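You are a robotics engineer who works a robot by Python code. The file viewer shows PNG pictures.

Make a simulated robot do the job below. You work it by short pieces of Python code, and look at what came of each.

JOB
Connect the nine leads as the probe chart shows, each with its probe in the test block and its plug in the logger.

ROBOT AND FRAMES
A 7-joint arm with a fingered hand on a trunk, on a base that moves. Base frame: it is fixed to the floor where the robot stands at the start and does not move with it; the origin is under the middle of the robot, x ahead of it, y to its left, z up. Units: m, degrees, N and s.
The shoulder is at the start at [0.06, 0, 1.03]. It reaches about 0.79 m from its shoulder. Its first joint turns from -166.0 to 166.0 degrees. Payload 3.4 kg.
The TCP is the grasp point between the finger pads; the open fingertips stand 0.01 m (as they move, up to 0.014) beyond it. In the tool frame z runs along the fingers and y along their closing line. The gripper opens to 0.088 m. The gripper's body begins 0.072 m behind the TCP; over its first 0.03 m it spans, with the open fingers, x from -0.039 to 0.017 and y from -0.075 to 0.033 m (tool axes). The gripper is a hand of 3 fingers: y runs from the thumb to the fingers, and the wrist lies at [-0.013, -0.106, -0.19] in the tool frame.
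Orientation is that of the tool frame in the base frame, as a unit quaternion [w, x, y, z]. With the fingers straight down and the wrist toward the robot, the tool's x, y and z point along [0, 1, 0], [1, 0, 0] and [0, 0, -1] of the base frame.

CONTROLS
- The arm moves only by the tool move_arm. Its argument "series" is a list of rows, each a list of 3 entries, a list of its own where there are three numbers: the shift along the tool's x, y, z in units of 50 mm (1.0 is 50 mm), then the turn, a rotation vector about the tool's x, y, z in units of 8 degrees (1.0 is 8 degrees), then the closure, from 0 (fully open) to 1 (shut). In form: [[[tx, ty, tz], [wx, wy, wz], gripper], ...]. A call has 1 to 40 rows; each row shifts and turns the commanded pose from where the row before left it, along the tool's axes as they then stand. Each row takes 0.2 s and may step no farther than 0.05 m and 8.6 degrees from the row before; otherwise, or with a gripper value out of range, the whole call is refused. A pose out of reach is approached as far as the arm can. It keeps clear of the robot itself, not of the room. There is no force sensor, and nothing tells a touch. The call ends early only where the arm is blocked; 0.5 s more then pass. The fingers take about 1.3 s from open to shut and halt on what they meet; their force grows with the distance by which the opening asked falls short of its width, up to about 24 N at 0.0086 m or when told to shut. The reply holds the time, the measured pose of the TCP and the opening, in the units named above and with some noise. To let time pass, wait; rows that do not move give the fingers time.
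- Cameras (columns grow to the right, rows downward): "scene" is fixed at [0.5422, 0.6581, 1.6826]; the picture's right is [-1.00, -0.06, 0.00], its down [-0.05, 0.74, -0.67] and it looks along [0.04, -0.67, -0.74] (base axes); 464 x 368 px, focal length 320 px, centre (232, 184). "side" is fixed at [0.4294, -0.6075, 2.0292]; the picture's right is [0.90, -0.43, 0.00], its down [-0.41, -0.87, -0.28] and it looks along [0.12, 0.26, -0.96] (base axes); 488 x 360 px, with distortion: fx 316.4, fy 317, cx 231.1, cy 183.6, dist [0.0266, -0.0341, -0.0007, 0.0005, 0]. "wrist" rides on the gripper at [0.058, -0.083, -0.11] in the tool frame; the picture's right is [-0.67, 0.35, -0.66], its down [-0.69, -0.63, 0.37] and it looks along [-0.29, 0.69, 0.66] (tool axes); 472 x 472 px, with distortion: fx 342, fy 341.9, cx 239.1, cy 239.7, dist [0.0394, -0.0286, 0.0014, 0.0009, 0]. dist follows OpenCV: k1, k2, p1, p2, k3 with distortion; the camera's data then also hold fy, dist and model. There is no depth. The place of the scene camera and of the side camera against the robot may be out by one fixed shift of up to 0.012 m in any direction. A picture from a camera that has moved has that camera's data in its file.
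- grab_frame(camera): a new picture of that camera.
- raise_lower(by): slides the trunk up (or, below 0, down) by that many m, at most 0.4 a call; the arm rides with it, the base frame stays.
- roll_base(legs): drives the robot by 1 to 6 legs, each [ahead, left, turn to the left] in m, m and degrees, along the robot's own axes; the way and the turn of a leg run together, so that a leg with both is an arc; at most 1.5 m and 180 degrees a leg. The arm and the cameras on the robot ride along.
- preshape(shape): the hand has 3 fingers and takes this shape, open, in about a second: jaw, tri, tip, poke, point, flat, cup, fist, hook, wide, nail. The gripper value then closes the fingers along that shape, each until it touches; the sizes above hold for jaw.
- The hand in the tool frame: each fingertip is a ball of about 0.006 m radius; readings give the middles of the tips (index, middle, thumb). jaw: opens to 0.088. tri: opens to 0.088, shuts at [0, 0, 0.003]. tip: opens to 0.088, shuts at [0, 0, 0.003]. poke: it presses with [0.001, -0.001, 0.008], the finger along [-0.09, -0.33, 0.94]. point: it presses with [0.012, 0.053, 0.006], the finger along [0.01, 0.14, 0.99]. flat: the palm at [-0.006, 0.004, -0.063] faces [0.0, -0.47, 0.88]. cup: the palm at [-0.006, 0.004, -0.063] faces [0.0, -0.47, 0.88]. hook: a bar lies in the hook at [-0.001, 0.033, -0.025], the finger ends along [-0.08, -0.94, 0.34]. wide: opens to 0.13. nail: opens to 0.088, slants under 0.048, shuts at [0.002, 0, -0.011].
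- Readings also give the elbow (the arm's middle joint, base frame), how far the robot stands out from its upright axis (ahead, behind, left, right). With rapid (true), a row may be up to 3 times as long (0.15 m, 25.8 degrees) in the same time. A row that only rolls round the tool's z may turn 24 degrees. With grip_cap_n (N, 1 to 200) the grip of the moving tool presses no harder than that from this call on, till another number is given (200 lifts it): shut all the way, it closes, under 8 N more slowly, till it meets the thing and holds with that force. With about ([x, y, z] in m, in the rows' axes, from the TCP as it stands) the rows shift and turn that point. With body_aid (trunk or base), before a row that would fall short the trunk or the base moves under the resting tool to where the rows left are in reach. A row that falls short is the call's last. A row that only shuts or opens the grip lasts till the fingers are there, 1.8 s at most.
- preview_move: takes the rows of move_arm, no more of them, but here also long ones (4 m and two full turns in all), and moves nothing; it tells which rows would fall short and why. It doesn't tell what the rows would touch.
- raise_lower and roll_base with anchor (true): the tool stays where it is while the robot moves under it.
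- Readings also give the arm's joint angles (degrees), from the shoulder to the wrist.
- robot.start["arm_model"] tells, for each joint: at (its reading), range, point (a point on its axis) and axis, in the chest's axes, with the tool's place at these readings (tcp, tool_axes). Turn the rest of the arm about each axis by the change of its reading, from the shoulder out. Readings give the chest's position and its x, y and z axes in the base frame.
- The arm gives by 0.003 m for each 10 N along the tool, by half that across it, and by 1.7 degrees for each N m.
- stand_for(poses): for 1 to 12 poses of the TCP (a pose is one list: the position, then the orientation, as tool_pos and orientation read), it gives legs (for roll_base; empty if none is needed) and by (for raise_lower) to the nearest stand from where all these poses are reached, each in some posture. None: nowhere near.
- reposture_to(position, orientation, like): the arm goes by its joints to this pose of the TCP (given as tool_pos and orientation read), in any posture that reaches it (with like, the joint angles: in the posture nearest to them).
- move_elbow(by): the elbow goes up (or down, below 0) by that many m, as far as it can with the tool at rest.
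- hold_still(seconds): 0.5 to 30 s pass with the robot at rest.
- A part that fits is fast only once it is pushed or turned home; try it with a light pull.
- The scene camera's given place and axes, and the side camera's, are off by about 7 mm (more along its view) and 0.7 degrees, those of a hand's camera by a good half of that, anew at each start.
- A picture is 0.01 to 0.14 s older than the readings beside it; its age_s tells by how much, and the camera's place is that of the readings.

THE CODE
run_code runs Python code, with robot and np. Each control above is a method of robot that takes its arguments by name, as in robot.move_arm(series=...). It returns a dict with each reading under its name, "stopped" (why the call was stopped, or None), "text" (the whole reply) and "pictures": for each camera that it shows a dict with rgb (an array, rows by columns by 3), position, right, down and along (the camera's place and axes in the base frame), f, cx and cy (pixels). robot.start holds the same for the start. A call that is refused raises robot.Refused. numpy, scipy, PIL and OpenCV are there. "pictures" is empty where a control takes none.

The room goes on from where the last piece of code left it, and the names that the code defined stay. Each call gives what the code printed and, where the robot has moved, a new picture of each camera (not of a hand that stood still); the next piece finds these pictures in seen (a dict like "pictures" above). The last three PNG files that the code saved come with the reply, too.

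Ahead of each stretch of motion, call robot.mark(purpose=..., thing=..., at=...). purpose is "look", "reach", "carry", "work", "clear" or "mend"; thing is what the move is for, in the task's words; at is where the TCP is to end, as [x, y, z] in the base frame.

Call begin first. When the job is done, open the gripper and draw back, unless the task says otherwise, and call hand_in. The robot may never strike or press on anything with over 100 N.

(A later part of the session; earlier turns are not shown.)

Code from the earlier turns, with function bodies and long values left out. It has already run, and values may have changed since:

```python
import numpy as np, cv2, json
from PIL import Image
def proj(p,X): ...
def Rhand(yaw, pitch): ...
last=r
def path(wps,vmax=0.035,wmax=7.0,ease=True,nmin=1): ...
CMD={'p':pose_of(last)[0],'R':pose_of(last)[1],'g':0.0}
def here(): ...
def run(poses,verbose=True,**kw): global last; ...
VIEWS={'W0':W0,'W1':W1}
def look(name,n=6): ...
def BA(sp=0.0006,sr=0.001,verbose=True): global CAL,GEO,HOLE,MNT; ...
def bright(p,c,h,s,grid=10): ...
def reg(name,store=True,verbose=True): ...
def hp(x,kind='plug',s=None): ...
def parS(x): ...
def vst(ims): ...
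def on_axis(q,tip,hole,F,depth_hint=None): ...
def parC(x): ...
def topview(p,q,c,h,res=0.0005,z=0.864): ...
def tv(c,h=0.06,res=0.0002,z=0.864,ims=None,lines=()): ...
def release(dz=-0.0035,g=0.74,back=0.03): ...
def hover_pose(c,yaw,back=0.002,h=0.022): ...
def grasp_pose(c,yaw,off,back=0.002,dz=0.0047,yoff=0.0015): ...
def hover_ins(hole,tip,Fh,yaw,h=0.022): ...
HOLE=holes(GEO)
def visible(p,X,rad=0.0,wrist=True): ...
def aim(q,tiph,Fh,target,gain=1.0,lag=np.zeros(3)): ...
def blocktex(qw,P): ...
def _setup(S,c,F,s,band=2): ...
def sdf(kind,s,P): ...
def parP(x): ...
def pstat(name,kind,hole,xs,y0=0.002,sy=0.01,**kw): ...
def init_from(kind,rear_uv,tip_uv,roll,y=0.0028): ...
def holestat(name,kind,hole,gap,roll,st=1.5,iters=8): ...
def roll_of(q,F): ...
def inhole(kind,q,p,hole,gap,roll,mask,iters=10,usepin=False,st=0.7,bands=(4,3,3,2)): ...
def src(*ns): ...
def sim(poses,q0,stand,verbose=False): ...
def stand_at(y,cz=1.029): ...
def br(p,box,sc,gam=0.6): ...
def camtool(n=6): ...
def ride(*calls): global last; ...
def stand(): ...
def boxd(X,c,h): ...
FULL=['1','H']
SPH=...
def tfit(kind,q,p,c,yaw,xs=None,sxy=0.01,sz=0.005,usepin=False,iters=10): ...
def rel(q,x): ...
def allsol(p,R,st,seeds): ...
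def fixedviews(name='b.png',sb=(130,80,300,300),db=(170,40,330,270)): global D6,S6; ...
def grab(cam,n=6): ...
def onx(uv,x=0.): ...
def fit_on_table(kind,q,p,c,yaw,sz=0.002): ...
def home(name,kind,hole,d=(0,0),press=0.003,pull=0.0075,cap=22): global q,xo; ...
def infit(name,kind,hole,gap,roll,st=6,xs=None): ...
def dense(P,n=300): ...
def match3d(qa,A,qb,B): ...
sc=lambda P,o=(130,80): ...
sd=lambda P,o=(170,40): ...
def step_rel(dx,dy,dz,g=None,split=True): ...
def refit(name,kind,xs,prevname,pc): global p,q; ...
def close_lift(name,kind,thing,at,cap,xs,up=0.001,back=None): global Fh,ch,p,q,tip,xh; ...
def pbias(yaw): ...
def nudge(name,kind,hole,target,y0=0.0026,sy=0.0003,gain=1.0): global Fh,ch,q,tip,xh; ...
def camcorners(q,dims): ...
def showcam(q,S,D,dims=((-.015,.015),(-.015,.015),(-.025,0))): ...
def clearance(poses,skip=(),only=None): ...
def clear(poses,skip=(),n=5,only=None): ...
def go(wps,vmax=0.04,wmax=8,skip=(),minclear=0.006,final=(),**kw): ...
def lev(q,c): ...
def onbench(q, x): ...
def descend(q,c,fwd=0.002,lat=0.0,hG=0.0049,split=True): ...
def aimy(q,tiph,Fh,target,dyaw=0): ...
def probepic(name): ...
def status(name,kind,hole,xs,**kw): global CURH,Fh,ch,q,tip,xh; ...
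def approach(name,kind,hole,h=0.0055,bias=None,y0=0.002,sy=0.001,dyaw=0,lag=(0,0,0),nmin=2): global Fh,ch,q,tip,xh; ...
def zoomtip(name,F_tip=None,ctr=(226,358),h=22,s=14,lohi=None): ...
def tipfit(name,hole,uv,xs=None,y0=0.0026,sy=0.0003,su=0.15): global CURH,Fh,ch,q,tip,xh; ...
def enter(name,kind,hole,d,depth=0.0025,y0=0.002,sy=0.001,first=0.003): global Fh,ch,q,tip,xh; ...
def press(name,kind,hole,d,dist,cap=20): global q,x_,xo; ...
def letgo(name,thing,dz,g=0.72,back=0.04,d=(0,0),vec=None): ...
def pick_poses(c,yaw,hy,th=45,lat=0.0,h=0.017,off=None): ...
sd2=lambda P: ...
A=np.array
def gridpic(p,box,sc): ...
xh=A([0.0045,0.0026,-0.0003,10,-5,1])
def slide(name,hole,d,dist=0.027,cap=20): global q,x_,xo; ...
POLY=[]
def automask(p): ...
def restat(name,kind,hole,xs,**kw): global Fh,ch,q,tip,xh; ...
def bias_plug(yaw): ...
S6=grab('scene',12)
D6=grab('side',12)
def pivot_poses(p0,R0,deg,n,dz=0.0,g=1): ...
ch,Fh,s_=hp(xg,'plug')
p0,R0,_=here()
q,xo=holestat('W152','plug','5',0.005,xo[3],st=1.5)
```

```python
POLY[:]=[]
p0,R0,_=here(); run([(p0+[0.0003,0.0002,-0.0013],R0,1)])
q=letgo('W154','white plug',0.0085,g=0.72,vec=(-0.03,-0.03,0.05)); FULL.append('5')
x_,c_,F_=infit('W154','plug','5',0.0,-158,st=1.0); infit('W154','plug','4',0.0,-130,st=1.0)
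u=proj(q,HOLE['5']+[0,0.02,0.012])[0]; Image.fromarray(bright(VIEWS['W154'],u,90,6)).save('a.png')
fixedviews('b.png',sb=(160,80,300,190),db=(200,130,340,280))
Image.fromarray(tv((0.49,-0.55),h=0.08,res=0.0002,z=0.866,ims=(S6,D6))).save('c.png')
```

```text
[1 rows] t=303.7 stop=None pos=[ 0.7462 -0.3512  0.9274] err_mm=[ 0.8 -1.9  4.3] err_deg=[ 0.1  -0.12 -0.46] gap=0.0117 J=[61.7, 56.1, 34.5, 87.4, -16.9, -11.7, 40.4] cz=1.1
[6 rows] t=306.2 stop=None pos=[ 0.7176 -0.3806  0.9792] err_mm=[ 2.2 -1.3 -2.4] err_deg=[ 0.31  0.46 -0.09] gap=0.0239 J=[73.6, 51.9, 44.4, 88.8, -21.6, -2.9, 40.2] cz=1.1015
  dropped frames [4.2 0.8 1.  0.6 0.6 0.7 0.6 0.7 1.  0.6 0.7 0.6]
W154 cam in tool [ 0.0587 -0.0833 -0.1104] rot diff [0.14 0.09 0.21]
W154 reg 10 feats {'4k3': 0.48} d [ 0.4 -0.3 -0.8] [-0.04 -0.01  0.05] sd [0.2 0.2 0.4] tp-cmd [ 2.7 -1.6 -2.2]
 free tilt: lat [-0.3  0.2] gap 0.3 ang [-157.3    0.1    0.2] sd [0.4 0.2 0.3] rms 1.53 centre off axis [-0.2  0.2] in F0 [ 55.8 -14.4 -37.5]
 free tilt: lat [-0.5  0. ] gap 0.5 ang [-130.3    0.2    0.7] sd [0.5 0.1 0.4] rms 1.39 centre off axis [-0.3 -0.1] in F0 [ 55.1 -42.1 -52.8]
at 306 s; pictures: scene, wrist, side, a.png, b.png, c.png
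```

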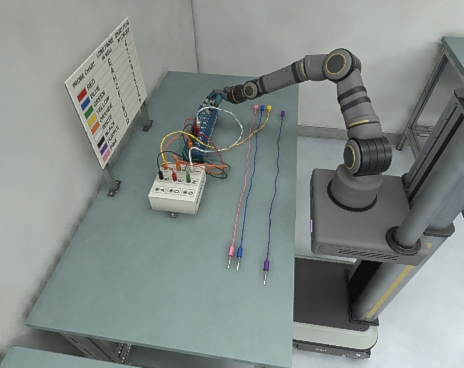

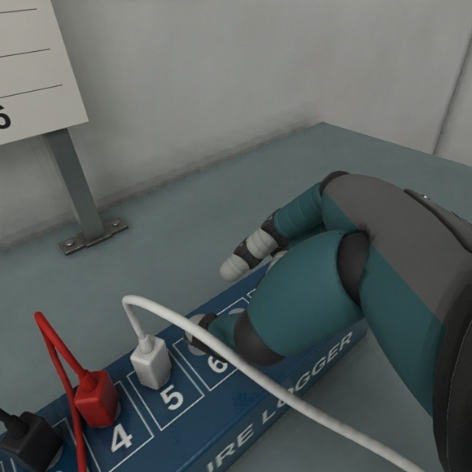

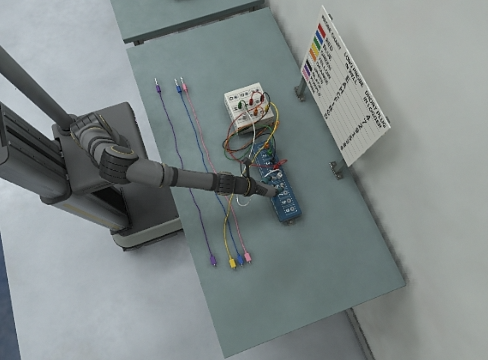

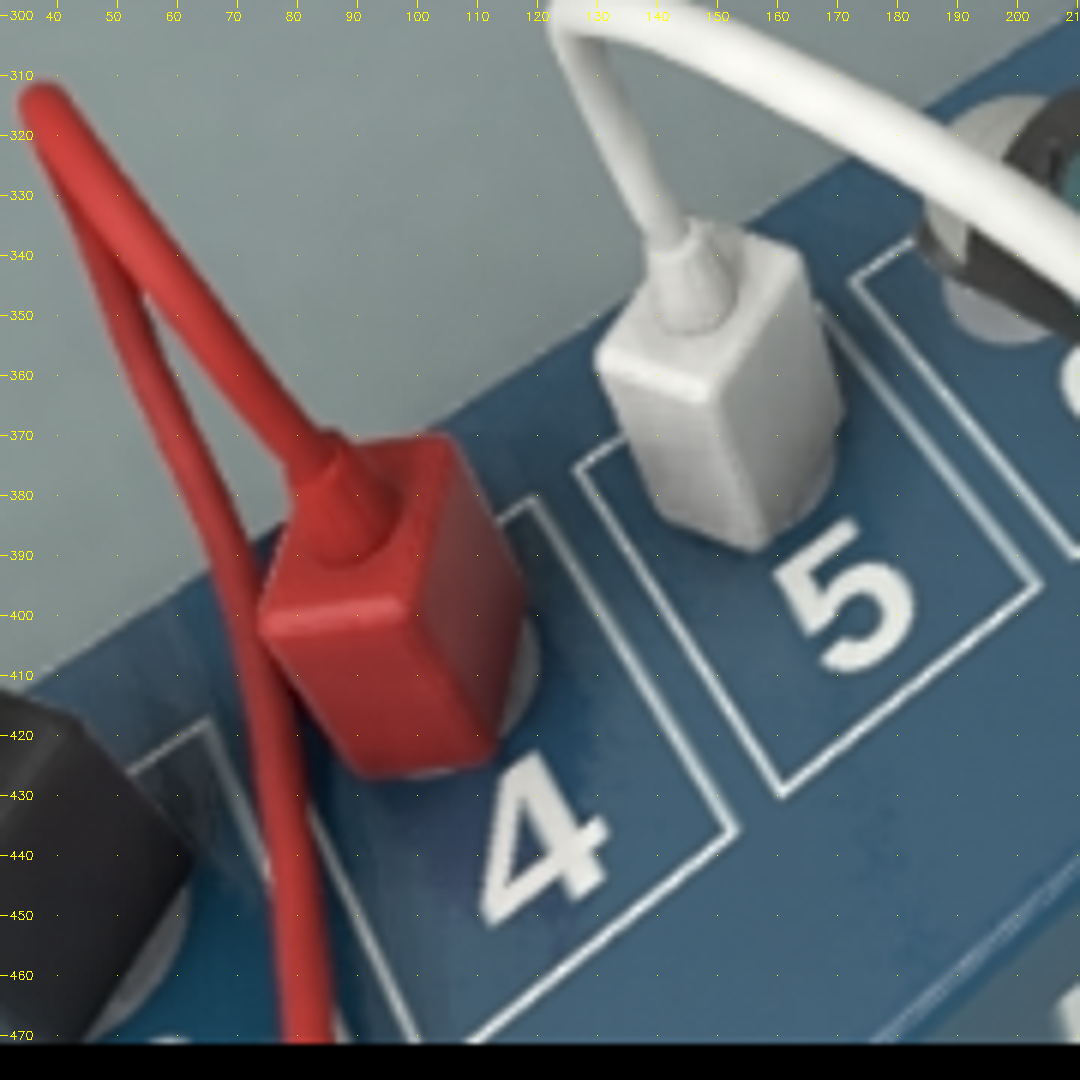

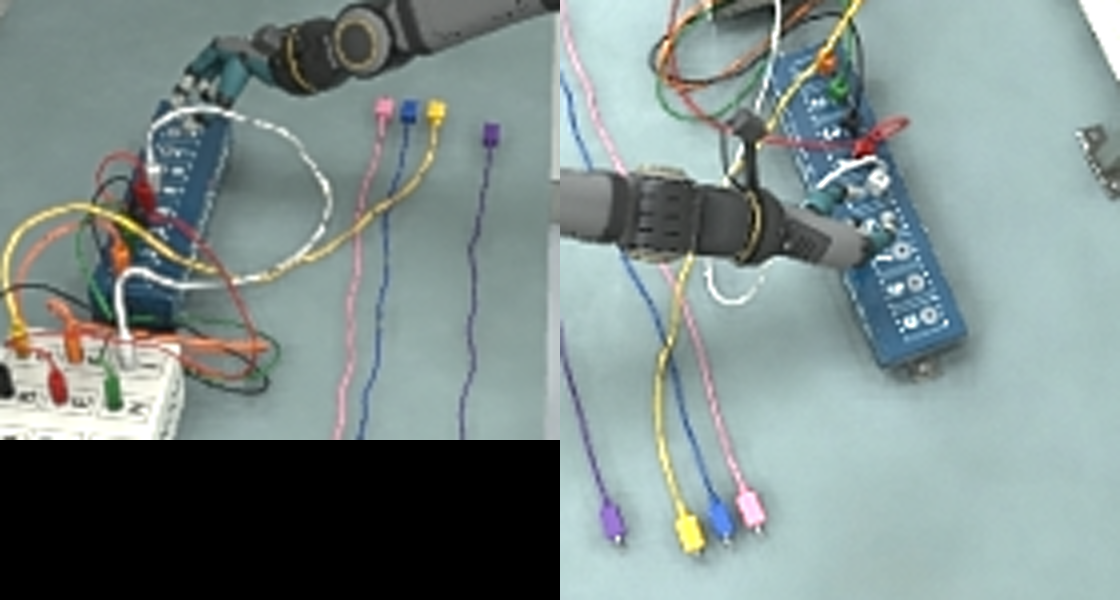

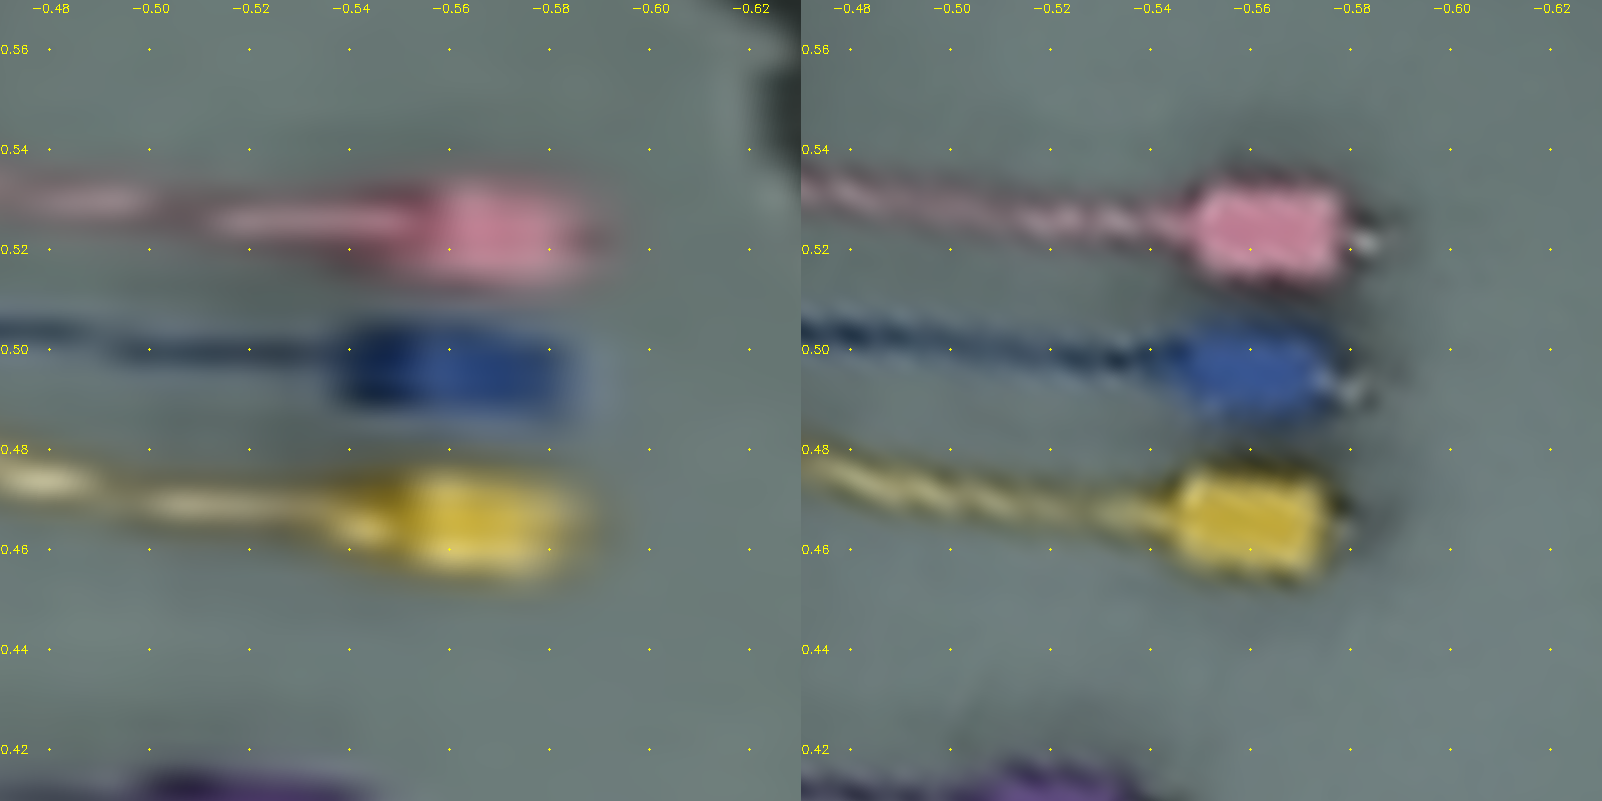

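```python
Wp=[(135,318),(128,302),(150,305),(200,335),(250,373),(300,407),(350,435),(410,466)]
Sp=A([(152,160),(152,135),(175,113),(210,108),(250,117),(290,135),(320,165),(331,200),(322,235),(295,262),(260,278)])/4+[160,80]-0.5
for o in match3d(CAL['W154'],Wp,CAL['S'],Sp): print(o)
Dp=(A([(765,272),(745,298),(725,302),(710,285),(708,262)])-[560,0])/4+[200,130]-0.5
for o in match3d(CAL['D'],Dp,CAL['S'],Sp): print('side',o)
```

```text
[[0.752, -0.352, 0.962], [0.708, -0.338, 1.013]]
[[0.741, -0.348, 0.987], [0.725, -0.343, 1.004]]
[[0.751, -0.361, 0.966], [0.716, -0.347, 1.005]]
[[0.692, -0.35, 1.007]]
[[0.674, -0.354, 1.002]]
[[0.659, -0.359, 0.994]]
[[0.646, -0.368, 0.983]]
[[0.629, -0.381, 0.964], [0.614, -0.524, 0.68]]
side [[0.618, -0.39, 0.95], [0.644, -0.359, 0.794]]
side [[0.596, -0.399, 0.922], [0.613, -0.376, 0.801]]
side [[0.581, -0.39, 0.897], [0.59, -0.377, 0.829]]
side [[0.576, -0.367, 0.888], [0.579, -0.363, 0.867]]
side [[0.58, -0.355, 0.923], [0.588, -0.341, 0.86]]
at 306 s; pictures: none, as the robot has not moved
```

```python
def dens3(P,n=6):
    P=A(P,float); return np.vstack([P[i]+(P[i+1]-P[i])*t for i in range(len(P)-1) for t in np.linspace(0,1,n,endpoint=False)]+[P[-1]])
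CORDS={'white':dens3([(0.752,-0.352,0.962),(0.74,-0.348,0.987),(0.716,-0.346,1.005),(0.692,-0.35,1.007),(0.659,-0.359,0.994),(0.629,-0.381,0.964),(0.596,-0.399,0.922),(0.581,-0.39,0.897),(0.576,-0.367,0.875)])}
def cordclear(ps):
    o=[]
    for k,(t,r) in SPH.items():
        X=A([p+R@A(t) for p,R,g in ps])
        for n,P in CORDS.items():
            d=np.linalg.norm(X[:,None]-P[None],axis=2).min(1)-r; o.append((int(d.min()*1000),k,n,int(d.argmin())))
    o.sort(); print('cords',o[:4]); return o[0][0]
c=A([0.5245,-0.5635]); OFF=A([0.002,0.0,-0.003])
ph,pg,Rg=pick_poses(c,-93,-93,lat=-0.003,h=0.018)
wps=[(A((0.68,-0.45,1.0)),Rhand(38,58),0.74),(A((0.585,-0.53,0.975)),Rhand(65,98),0.76),(ph+[0.004,0.006,0.026],Rg,0.76),(ph,Rg,0.76)]
ps=path([here()]+wps,vmax=0.04,wmax=8); cordclear(ps)
robot.mark(purpose='reach',thing='pink plug',at=list(pg))
if cordclear(ps[1:])>5:
    go(wps,final=[(pg,Rg,0.76)],minclear=0.001,grip_cap_n=15)
    p=look('W155',10); q=reg('W155'); x,a=fit_on_table('plug',q,p,c,-93); xb,b=fit_on_table('plug',q,p,A([0.496,-0.561]),-96); print(lev(q,x)[0]*1000,lev(q,xb)[0]*1000,last['fingertips'])
    Image.fromarray(vst([a,b,bright(p,(200,320),80,5)])).save('a.png')
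```

```text
cords [(14, 'thumb', 'white', 0), (18, 'thumb2', 'white', 0), (35, 'palm', 'white', 0), (44, 'tcp', 'white', 0)]
cords [(43, 'thumb2', 'white', 0), (46, 'thumb', 'white', 0), (65, 'tcp', 'white', 0), (68, 'palm', 'white', 0)]
clear mm: [(21, 'tcp', 'table', 15), (31, 'thumb2', 'table', 15), (39, 'index', 'table', 15), (44, 'thumb', 'table', 15), (50, 'mid2', 'table', 15)]
clear mm: [(13, 'thumb2', 'table', 0), (21, 'index', 'table', 0), (26, 'thumb', 'table', 0), (32, 'mid2', 'table', 0), (34, 'mid', 'table', 0)]
[16 rows] t=310.3 stop=None pos=[ 0.5275 -0.5572  0.8871] err_mm=[ 1.6 -0.7 -1. ] err_deg=[ 0.27  0.47 -0.09] gap=0.0202 J=[61.9, 52.8, 4.2, 83.1, -55.1, -15.5, -18.2] cz=1.1013
W155 cam in tool [ 0.0578 -0.0824 -0.1095] rot diff [0.07 0.12 0.17]
W155 no features; tp-cmd [ 2.4 -1.1 -1.1]
edge [  0.5246  -0.5659   0.8654 -92.5376] 0.13 67  photo [  0.524   -0.5643   0.8658 -94.4151] sd [0.0004 0.0007 0.0003 0.2842] rms 1.35
edge [  0.4963  -0.5627   0.8653 -94.6124] 0.08 80  photo [  0.4956  -0.5606   0.8662 -95.2243] sd [0.0002 0.0005 0.0002 0.1683] rms 0.94
[  4.7418  -3.9028 -19.0391] [  2.5955 -32.5075 -18.6401] [[-0.0008, 0.0167, 0.004], [-0.0081, -0.004, -0.0402], [0.0004, -0.0168, 0.0016]]
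at 310 s; pictures: scene, wrist, side, a.png
```

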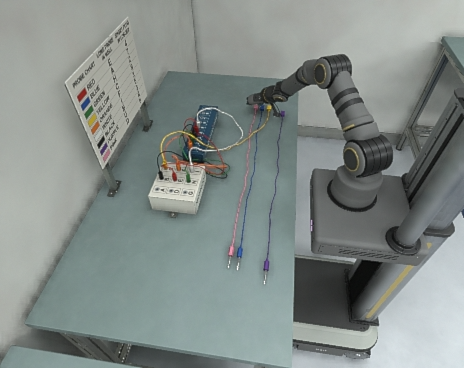

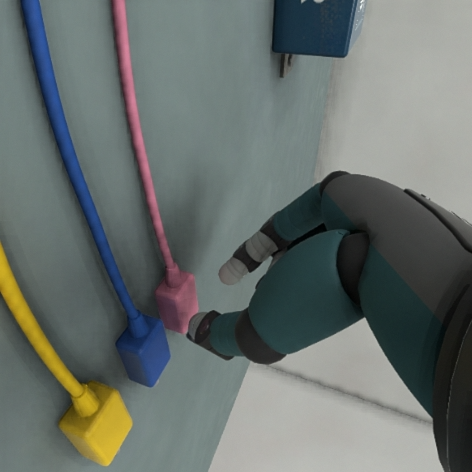

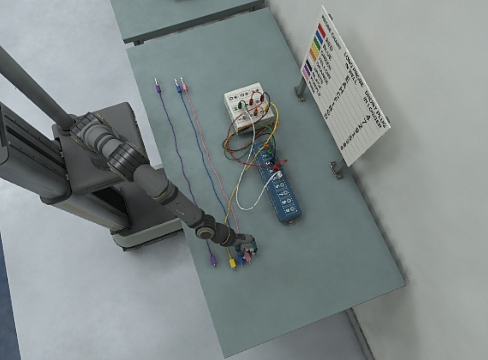

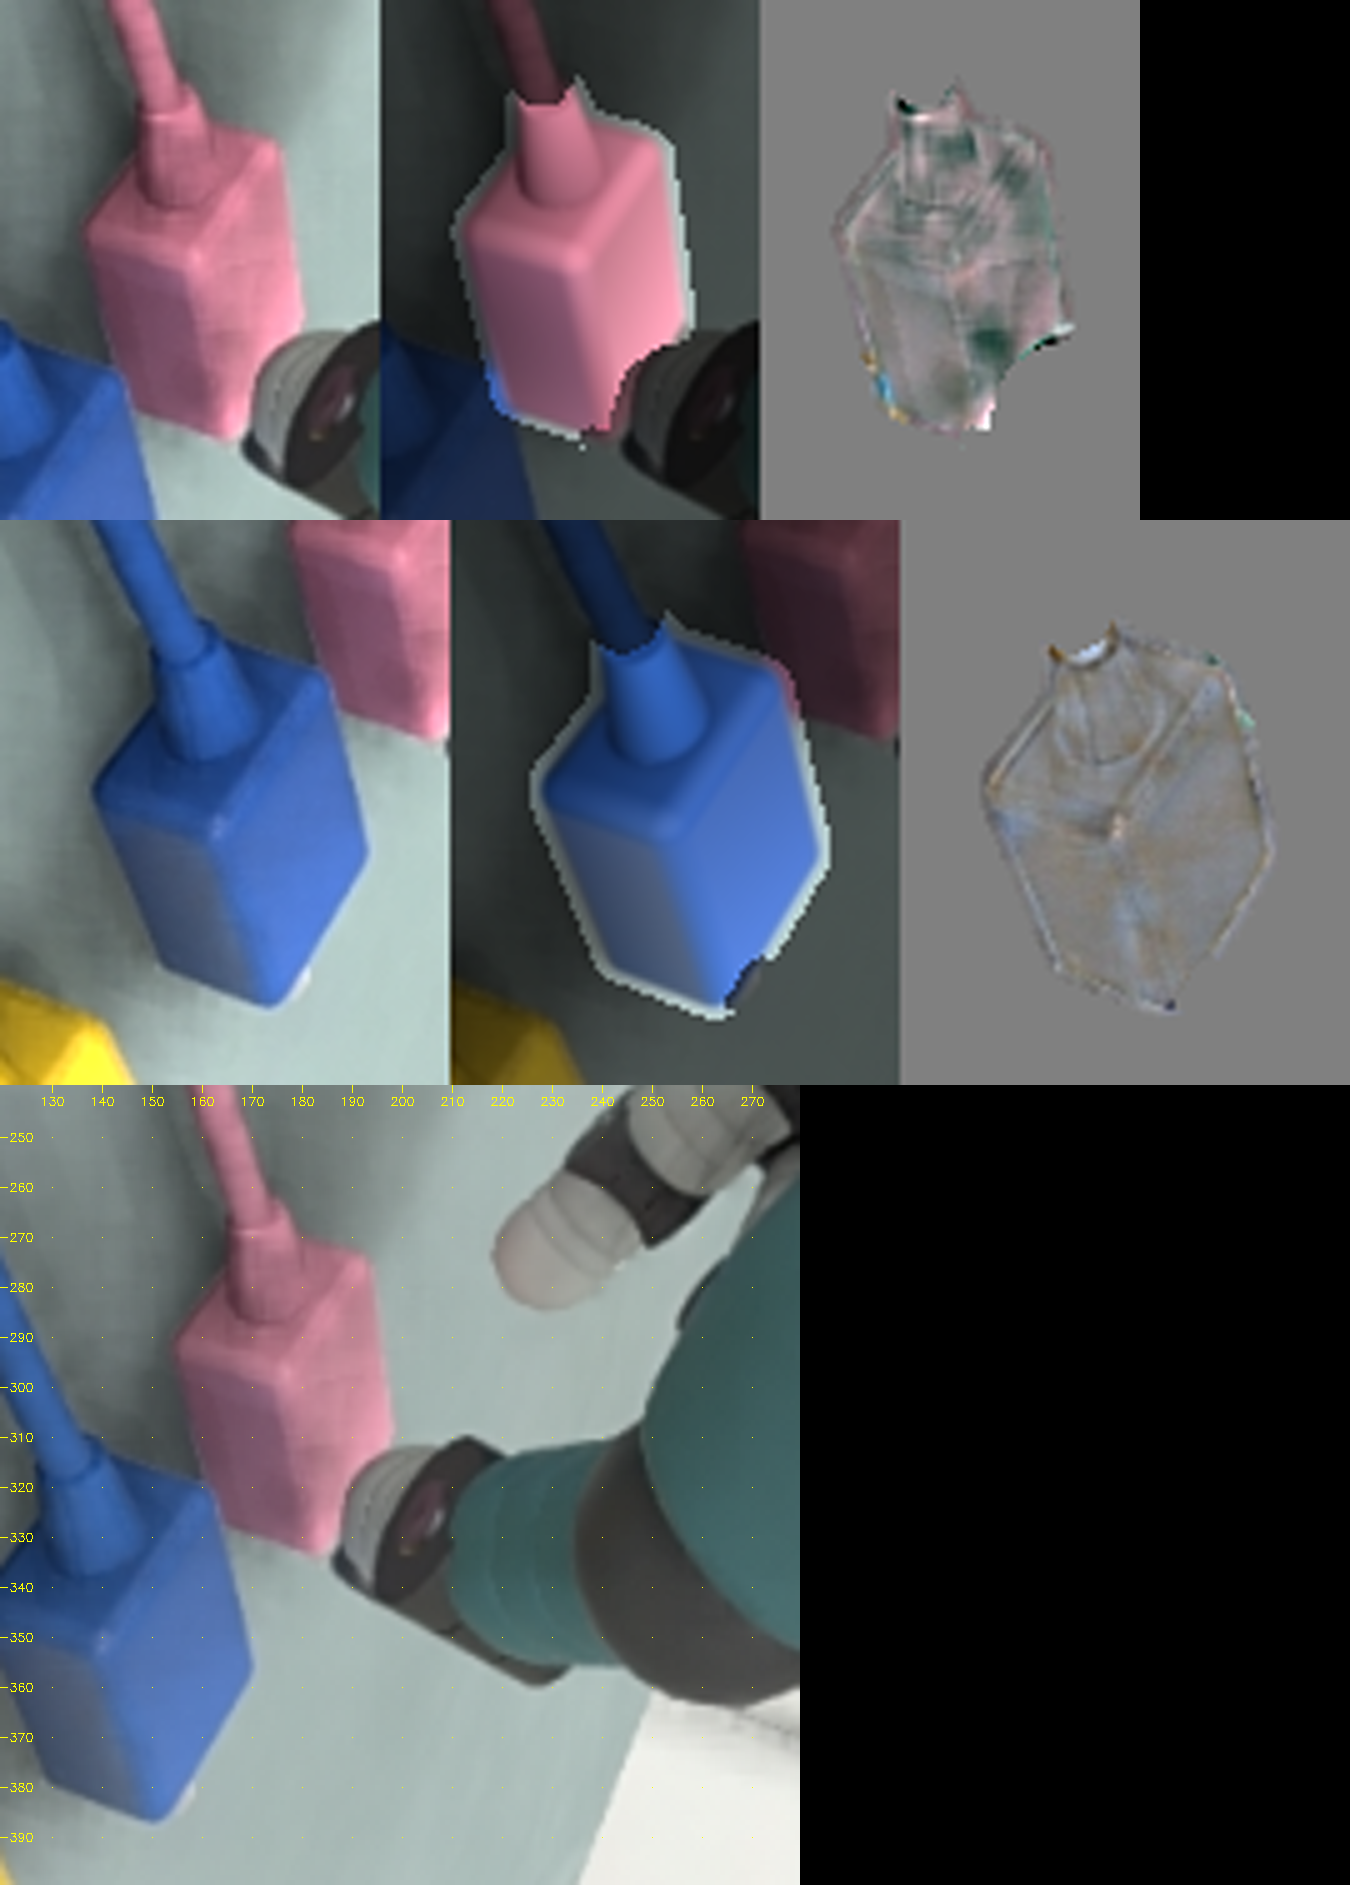

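```python
def tight(q,x,xb,fwd=0.0035,th=-0.0173,shift=0.0034,hG=0.0054):
    r_,xx,yy=lev(q,x); rb=lev(q,xb)[0]; p0,R0,g=here()
    d=xx*(r_[0]-fwd)+yy*((r_[1]+rb[1])/2-th); G0=0.0065-r_[2]; print('gap mm',round((r_[1]-rb[1])*1000-17,1),'step',(d*1000).round(1))
    run([(p0+d+[0,0,0.019-G0],R0,g),(p0+d+[0,0,0.0105-G0],R0,g),(p0+d+yy*shift*0.7+[0,0,0.0075-G0],R0,g),(p0+d+yy*shift+[0,0,hG-G0],R0,g)])
    return yy
pc=CMD['p'].copy(); yy=tight(q,x,xb)
x2=x.copy(); x2[:3]+=yy*0.0034
xs=refit('W156','plug',[x2,xb],'W155',pc)
```

```text
gap mm 11.6 step [-1.  -1.2  0. ]
[4 rows] t=311.6 stop=None pos=[ 0.5272 -0.558   0.8686] err_mm=[-1.1 -0.1  0.6] err_deg=[ 0.11  0.32 -0.03] gap=0.0206 J=[60.3, 56.0, 2.1, 81.4, -51.5, -17.3, -20.7] cz=1.1014
W156 cam in tool [ 0.0584 -0.0804 -0.1091] rot diff [-0.07 -0.01  0.15]
 lag change [-1.1  0.4  0.8]
photo [  0.5271  -0.562    0.8656 -96.3182] sd [0.0007 0.0008 0.0003 0.746 ] rms 1.23
centre in F0 [ 1.4 -2.4  0.1]
photo [  0.4932  -0.56     0.8649 -94.4285] sd [0.0001 0.0004 0.0001 0.187 ] rms 1.08
centre in F0 [  1.3 -36.3  -0.7]
at 312 s; pictures: scene, wrist, side, a.png
```

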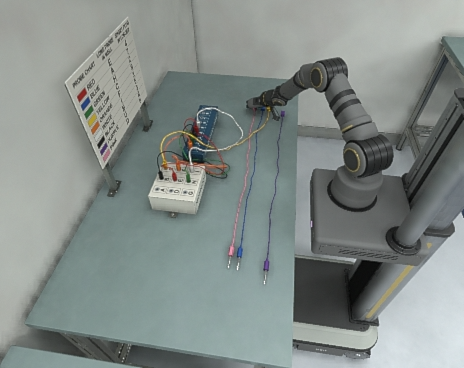

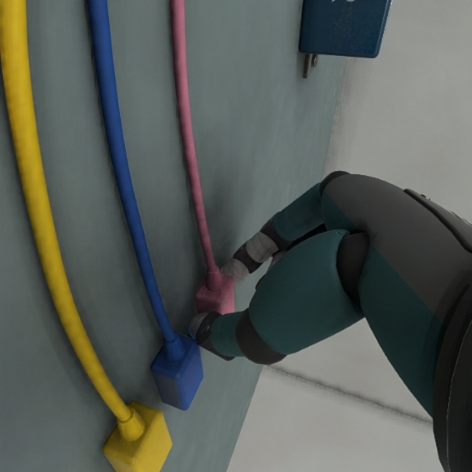

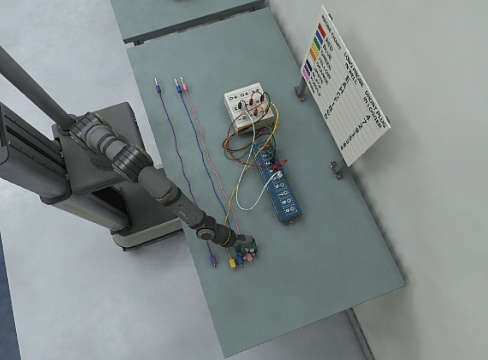

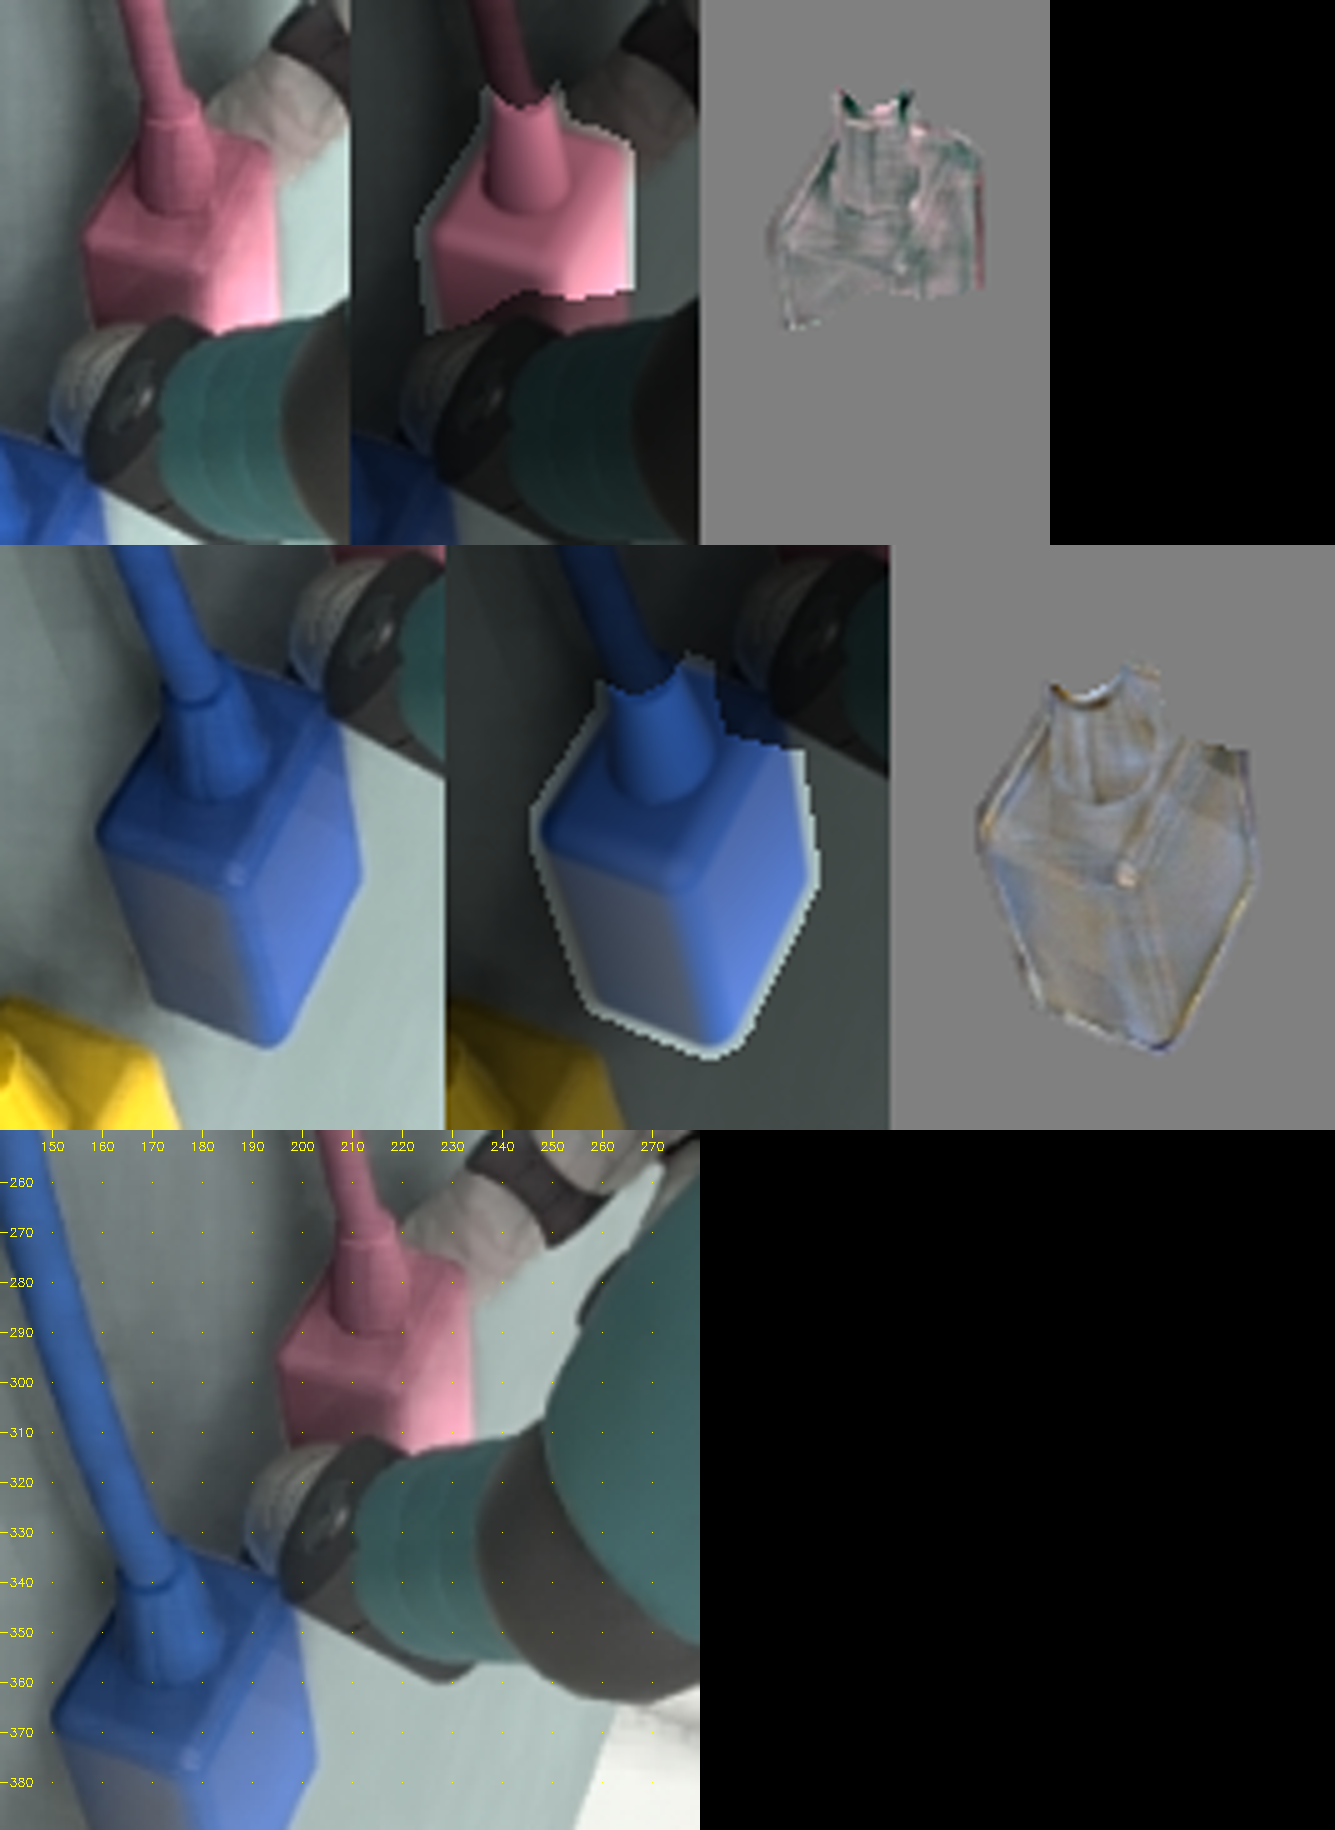

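```python
close_lift('W157','plug','pink plug to socket 6',HOLE['6']+[0,0,0.017],15,[[0.002,0.002,-0.0003,0,0,0]],up=0.0003); print(last['fingertips'])
xg=xh.copy(); xg[4]=-2.5; ch,Fh,s_=hp(xg,'plug'); tip=ch+Fh[:,0]*(s_['L']/2+s_['pin'])
OFF=A([0.003,-0.002,-0.004])
for yw in (30,40,48):
    pi,Ri=hover_ins('6',tip,Fh,yw,h=0.020); print(yw); clear([(pi+OFF+[0,0,-0.035],Ri,1)],only=[k for k in SPH if k!='tcp']); cordclear([(pi+OFF+[0,0,-z],Ri,1) for z in(0,0.017,0.035)])
```

```text
[2 rows] t=312.7 stop=None pos=[ 0.5293 -0.5584  0.8676] err_mm=[ 1.  -0.5 -0.7] err_deg=[ 0.15  0.21 -0.07] gap=0.0151 J=[60.2, 56.0, 2.1, 81.3, -51.5, -17.4, -20.7] cz=1.1013
[3 rows] t=313.8 stop=None pos=[ 0.5295 -0.5475  0.9085] err_mm=[ 0.6 -1.6 -1.5] err_deg=[ 0.34  0.39 -0.06] gap=0.0147 J=[61.6, 48.3, 4.8, 86.8, -55.4, -14.4, -17.4] cz=1.1013
W157 cam in tool [ 0.0593 -0.0817 -0.109 ] rot diff [ 0.02  0.01 -0.05]
mm [ 2.6  1.  -0.4] deg [-1.3 -1.7 -1.8] sd [0.8 0.7 0.4] [0.7 0.5 0.9] rms 1.3 tip [30.6  0.1  0.5]
[[0.0003, 0.0119, 0.0032], [-0.0074, -0.0018, -0.0489], [-0.0001, -0.0127, 0.002]]
30
clear mm: [(14, 'thumb2', '5', 0), (18, 'thumb2', 'logger', 0), (24, 'mid', 'logger', 0), (26, 'mid2', 'logger', 0), (31, 'thumb', 'logger', 0)]
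cords [(2, 'palm', 'white', 2), (5, 'flange', 'white', 2), (20, 'thumb', 'white', 0), (20, 'thumb2', 'white', 0)]
40
clear mm: [(18, 'thumb2', 'logger', 0), (19, 'thumb2', '5', 0), (24, 'mid', 'logger', 0), (26, 'mid2', 'logger', 0), (31, 'thumb', 'logger', 0)]
cords [(11, 'flange', 'white', 2), (14, 'palm', 'white', 2), (25, 'thumb2', 'white', 0), (26, 'thumb', 'white', 0)]
48
clear mm: [(18, 'thumb2', 'logger', 0), (22, 'thumb2', '5', 0), (24, 'mid', 'logger', 0), (26, 'mid2', 'logger', 0), (31, 'thumb', 'logger', 0)]
cords [(19, 'flange', 'white', 2), (25, 'palm', 'white', 2), (27, 'tcp', 'white', 0), (29, 'thumb2', 'white', 0)]
at 314 s; pictures: scene, wrist, side, a.png
```

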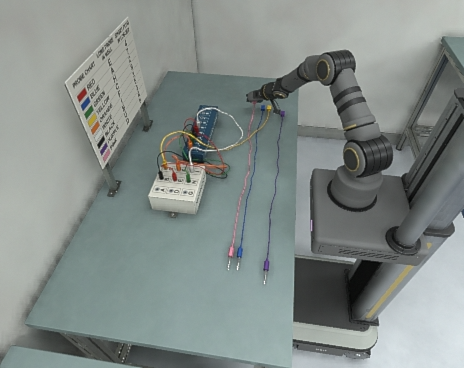

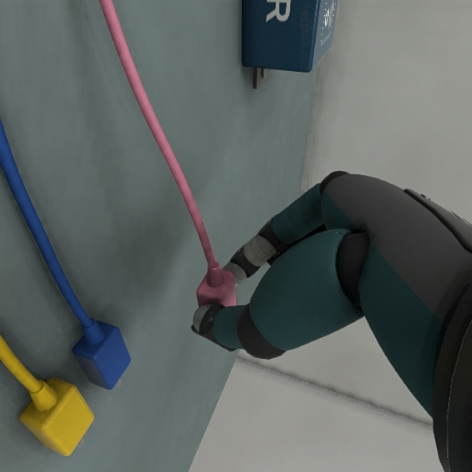

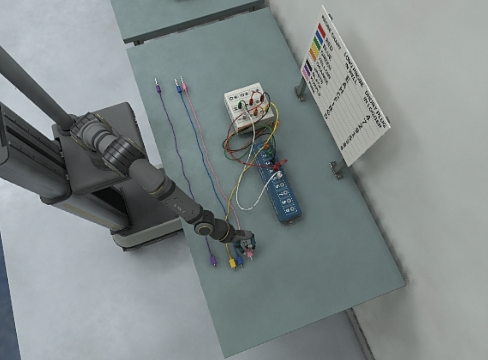

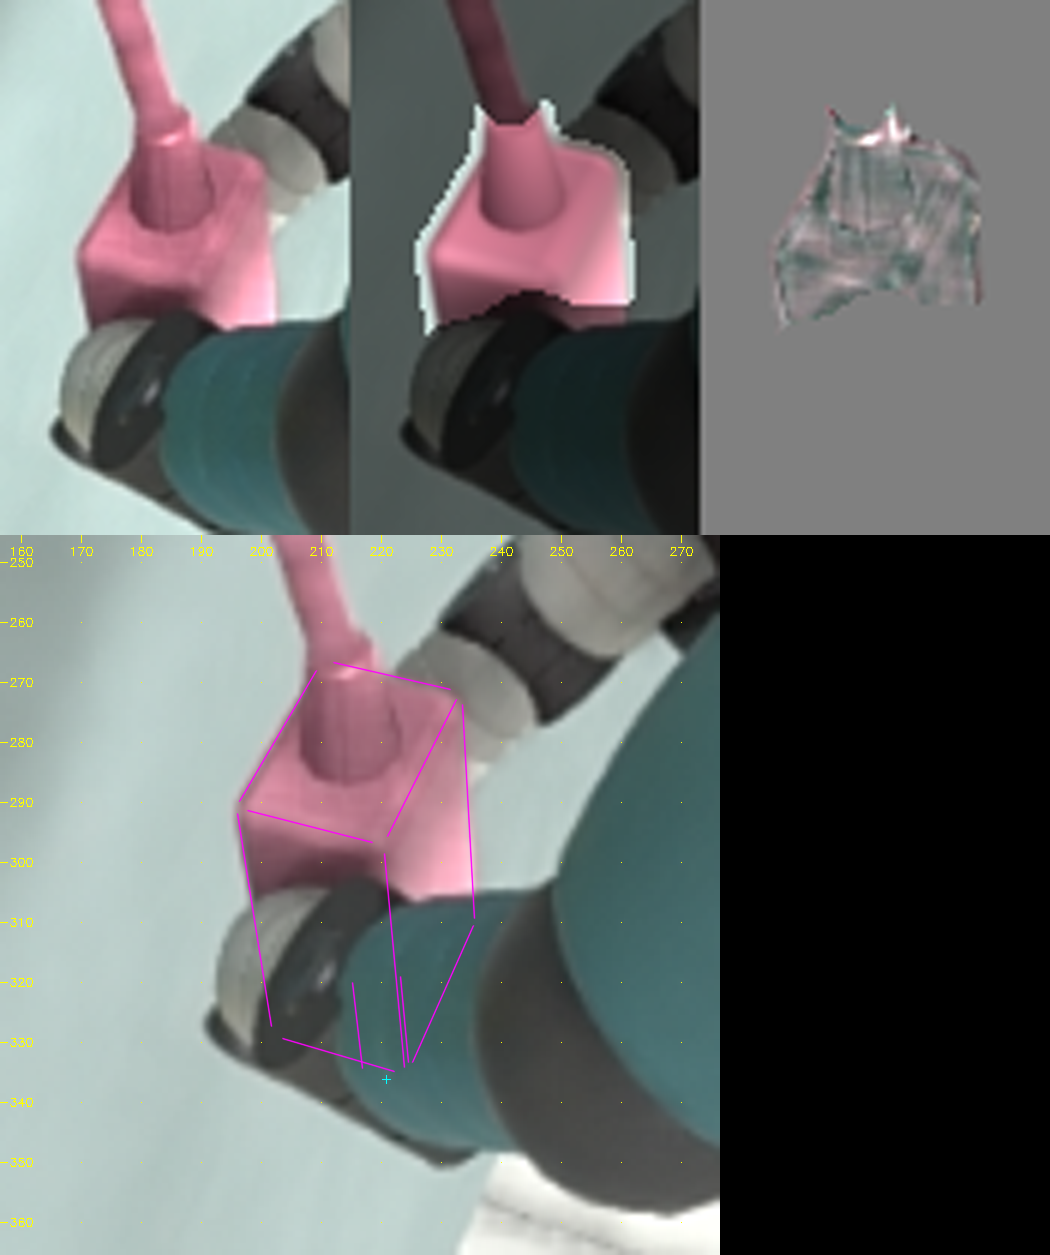

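```python
pi,Ri=hover_ins('6',tip,Fh,42,h=0.020)
wps=[(A((0.585,-0.52,0.965)),Rhand(75,102),1),(A((0.675,-0.455,0.995)),Rhand(53,62),1),(pi+[-0.008,-0.006,0.018],Ri,1),(pi,Ri,1)]
assert cordclear(path([here()]+wps,vmax=0.02))>4
go(wps,vmax=0.035,wmax=7.5,final=[(pi+[0,0,-0.02],Ri,1),(pi+[0,0,-0.036],Ri,1)],minclear=0.002)
status('W158','plug','6',xg,y0=0.0018,sy=0.0006)
fixedviews('b.png',sb=(160,80,300,290),db=(160,70,340,280))
```

```text
cords [(21, 'thumb', 'white', 17), (24, 'palm', 'white', 18), (24, 'thumb2', 'white', 17), (25, 'tcp', 'white', 18)]
clear mm: [(27, 'tcp', '5', 15), (39, 'thumb2', '5', 15), (49, 'tcp', 'logger', 15), (49, 'tcp', 'table', 0), (53, 'tcp', '4', 15)]
clear mm: [(21, 'thumb2', '5', 1), (21, 'thumb2', 'logger', 1), (27, 'mid', 'logger', 1), (29, 'mid2', 'logger', 1), (34, 'index', 'logger', 1)]
[16 rows] t=317.7 stop=None pos=[ 0.7457 -0.3846  0.9623] err_mm=[ 1.9 -0.4 -2.9] err_deg=[ 0.13  0.48 -0.18] gap=0.0137 J=[76.5, 79.7, 69.9, 63.1, -33.7, 25.2, 15.2] cz=1.1023
W158 cam in tool [ 0.0572 -0.0815 -0.1099] rot diff [ 0.11 -0.05  0.11]
 tp-cmd [ 2.3 -2.  -2.7]
mm [ 2.5  1.7 -1.1] deg [-3.2 -6.2  1.9] sd [0.6 0.5 0.2] [0.6 0.6 0.8] rms 1.35 tip [30.4  2.7  1.8]
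  W158 tip-hole [ 0.1 -2.5 21.6] axis [-0.009 -0.089 -0.996] sight line meets top at [14.4 -7.8] thumb (array([-1,  3]), 0.95)
at 318 s; pictures: scene, wrist, side, a.png, b.png
```

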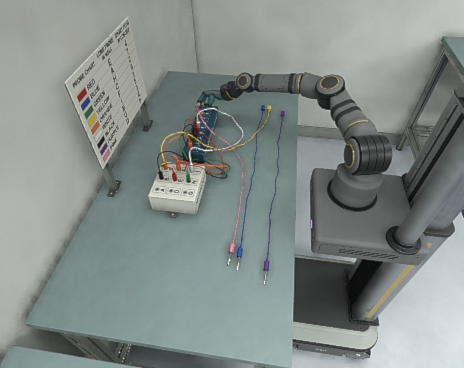

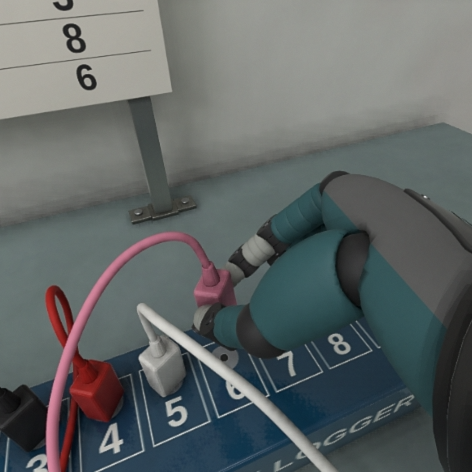

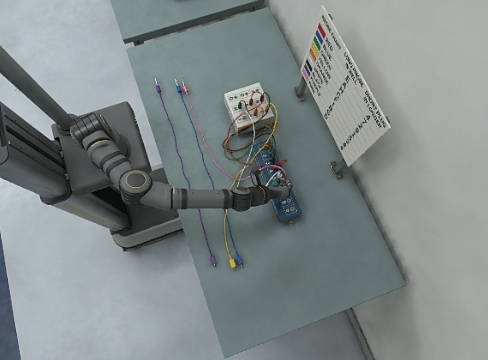

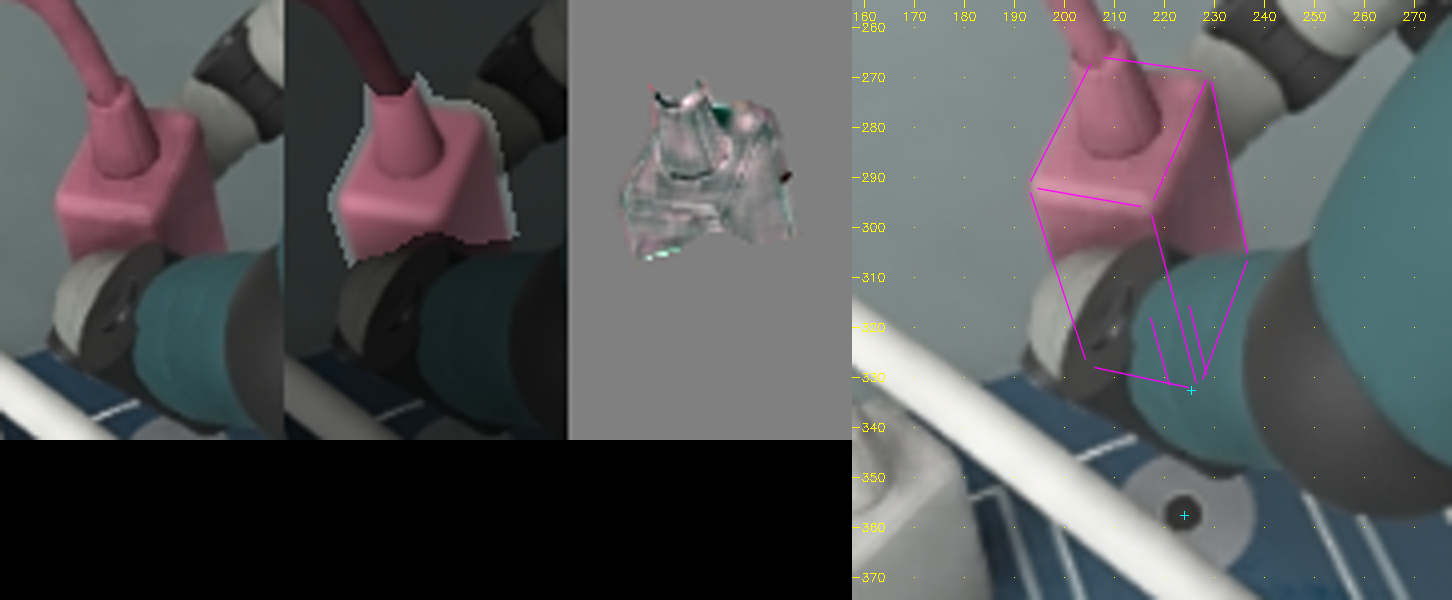

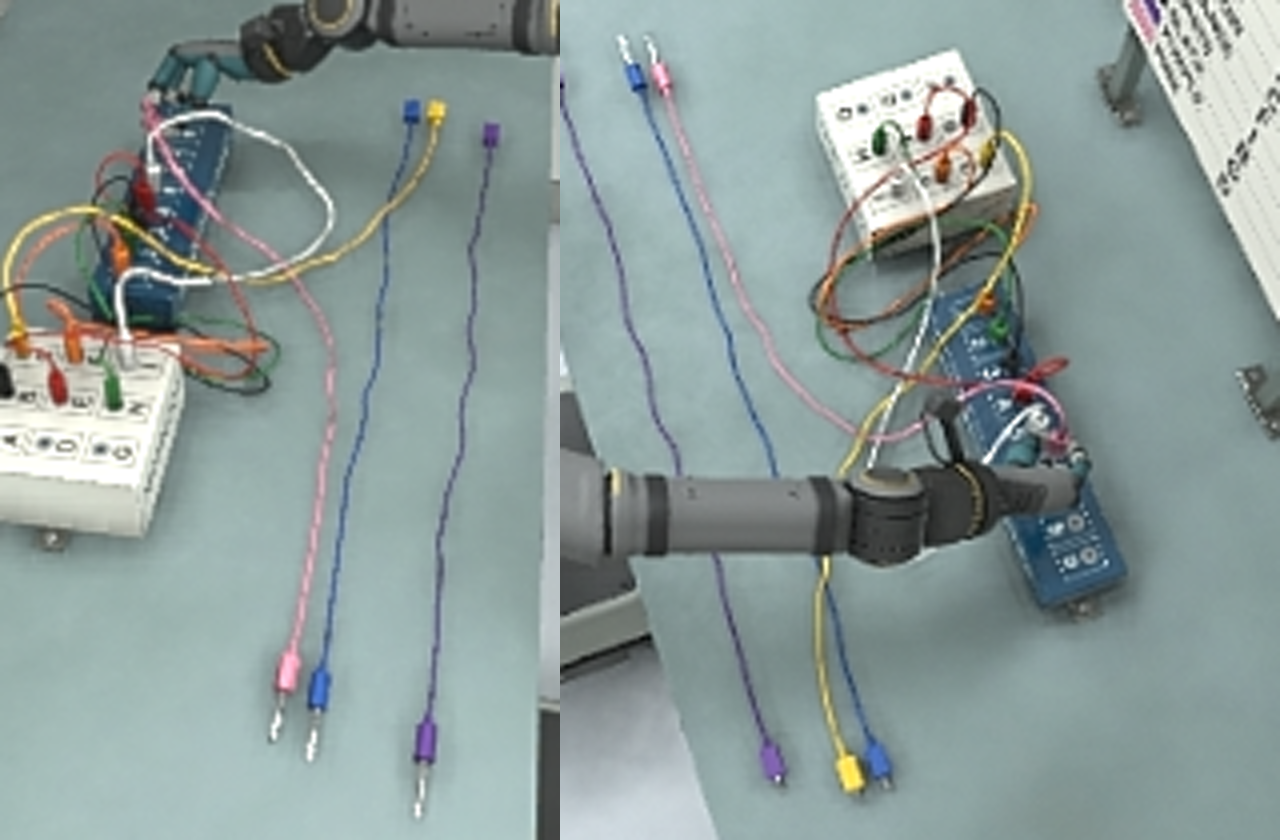

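```python
approach('W159','plug','6',h=0.005,bias=bias_plug(42),y0=0.0018,sy=0.0005,lag=(0,0,0))
```

```text
[2 rows] t=318.6 stop=None pos=[ 0.745  -0.3851  0.9456] err_mm=[ 2.5 -0.8 -3. ] err_deg=[ 0.12  0.38 -0.09] gap=0.0137 J=[76.0, 84.4, 71.8, 59.3, -31.4, 28.3, 12.9] cz=1.1023
W159 cam in tool [ 0.0579 -0.0828 -0.1103] rot diff [0.08 0.14 0.05]
 tp-cmd [ 2.2 -2.3 -3. ]
mm [ 2.6  1.7 -0.9] deg [-3.4 -7.5  0.8] sd [0.5 0.4 0.2] [0.6 0.5 0.7] rms 1.39 tip [30.4  2.1  2.8]
  W159 tip-hole [-2.  -0.3  4.6] axis [-0.028 -0.004 -1.   ] sight line meets top at [ 1. -1.] thumb (array([0, 1]), 0.92)
at 319 s; pictures: scene, wrist, side, a.png
```

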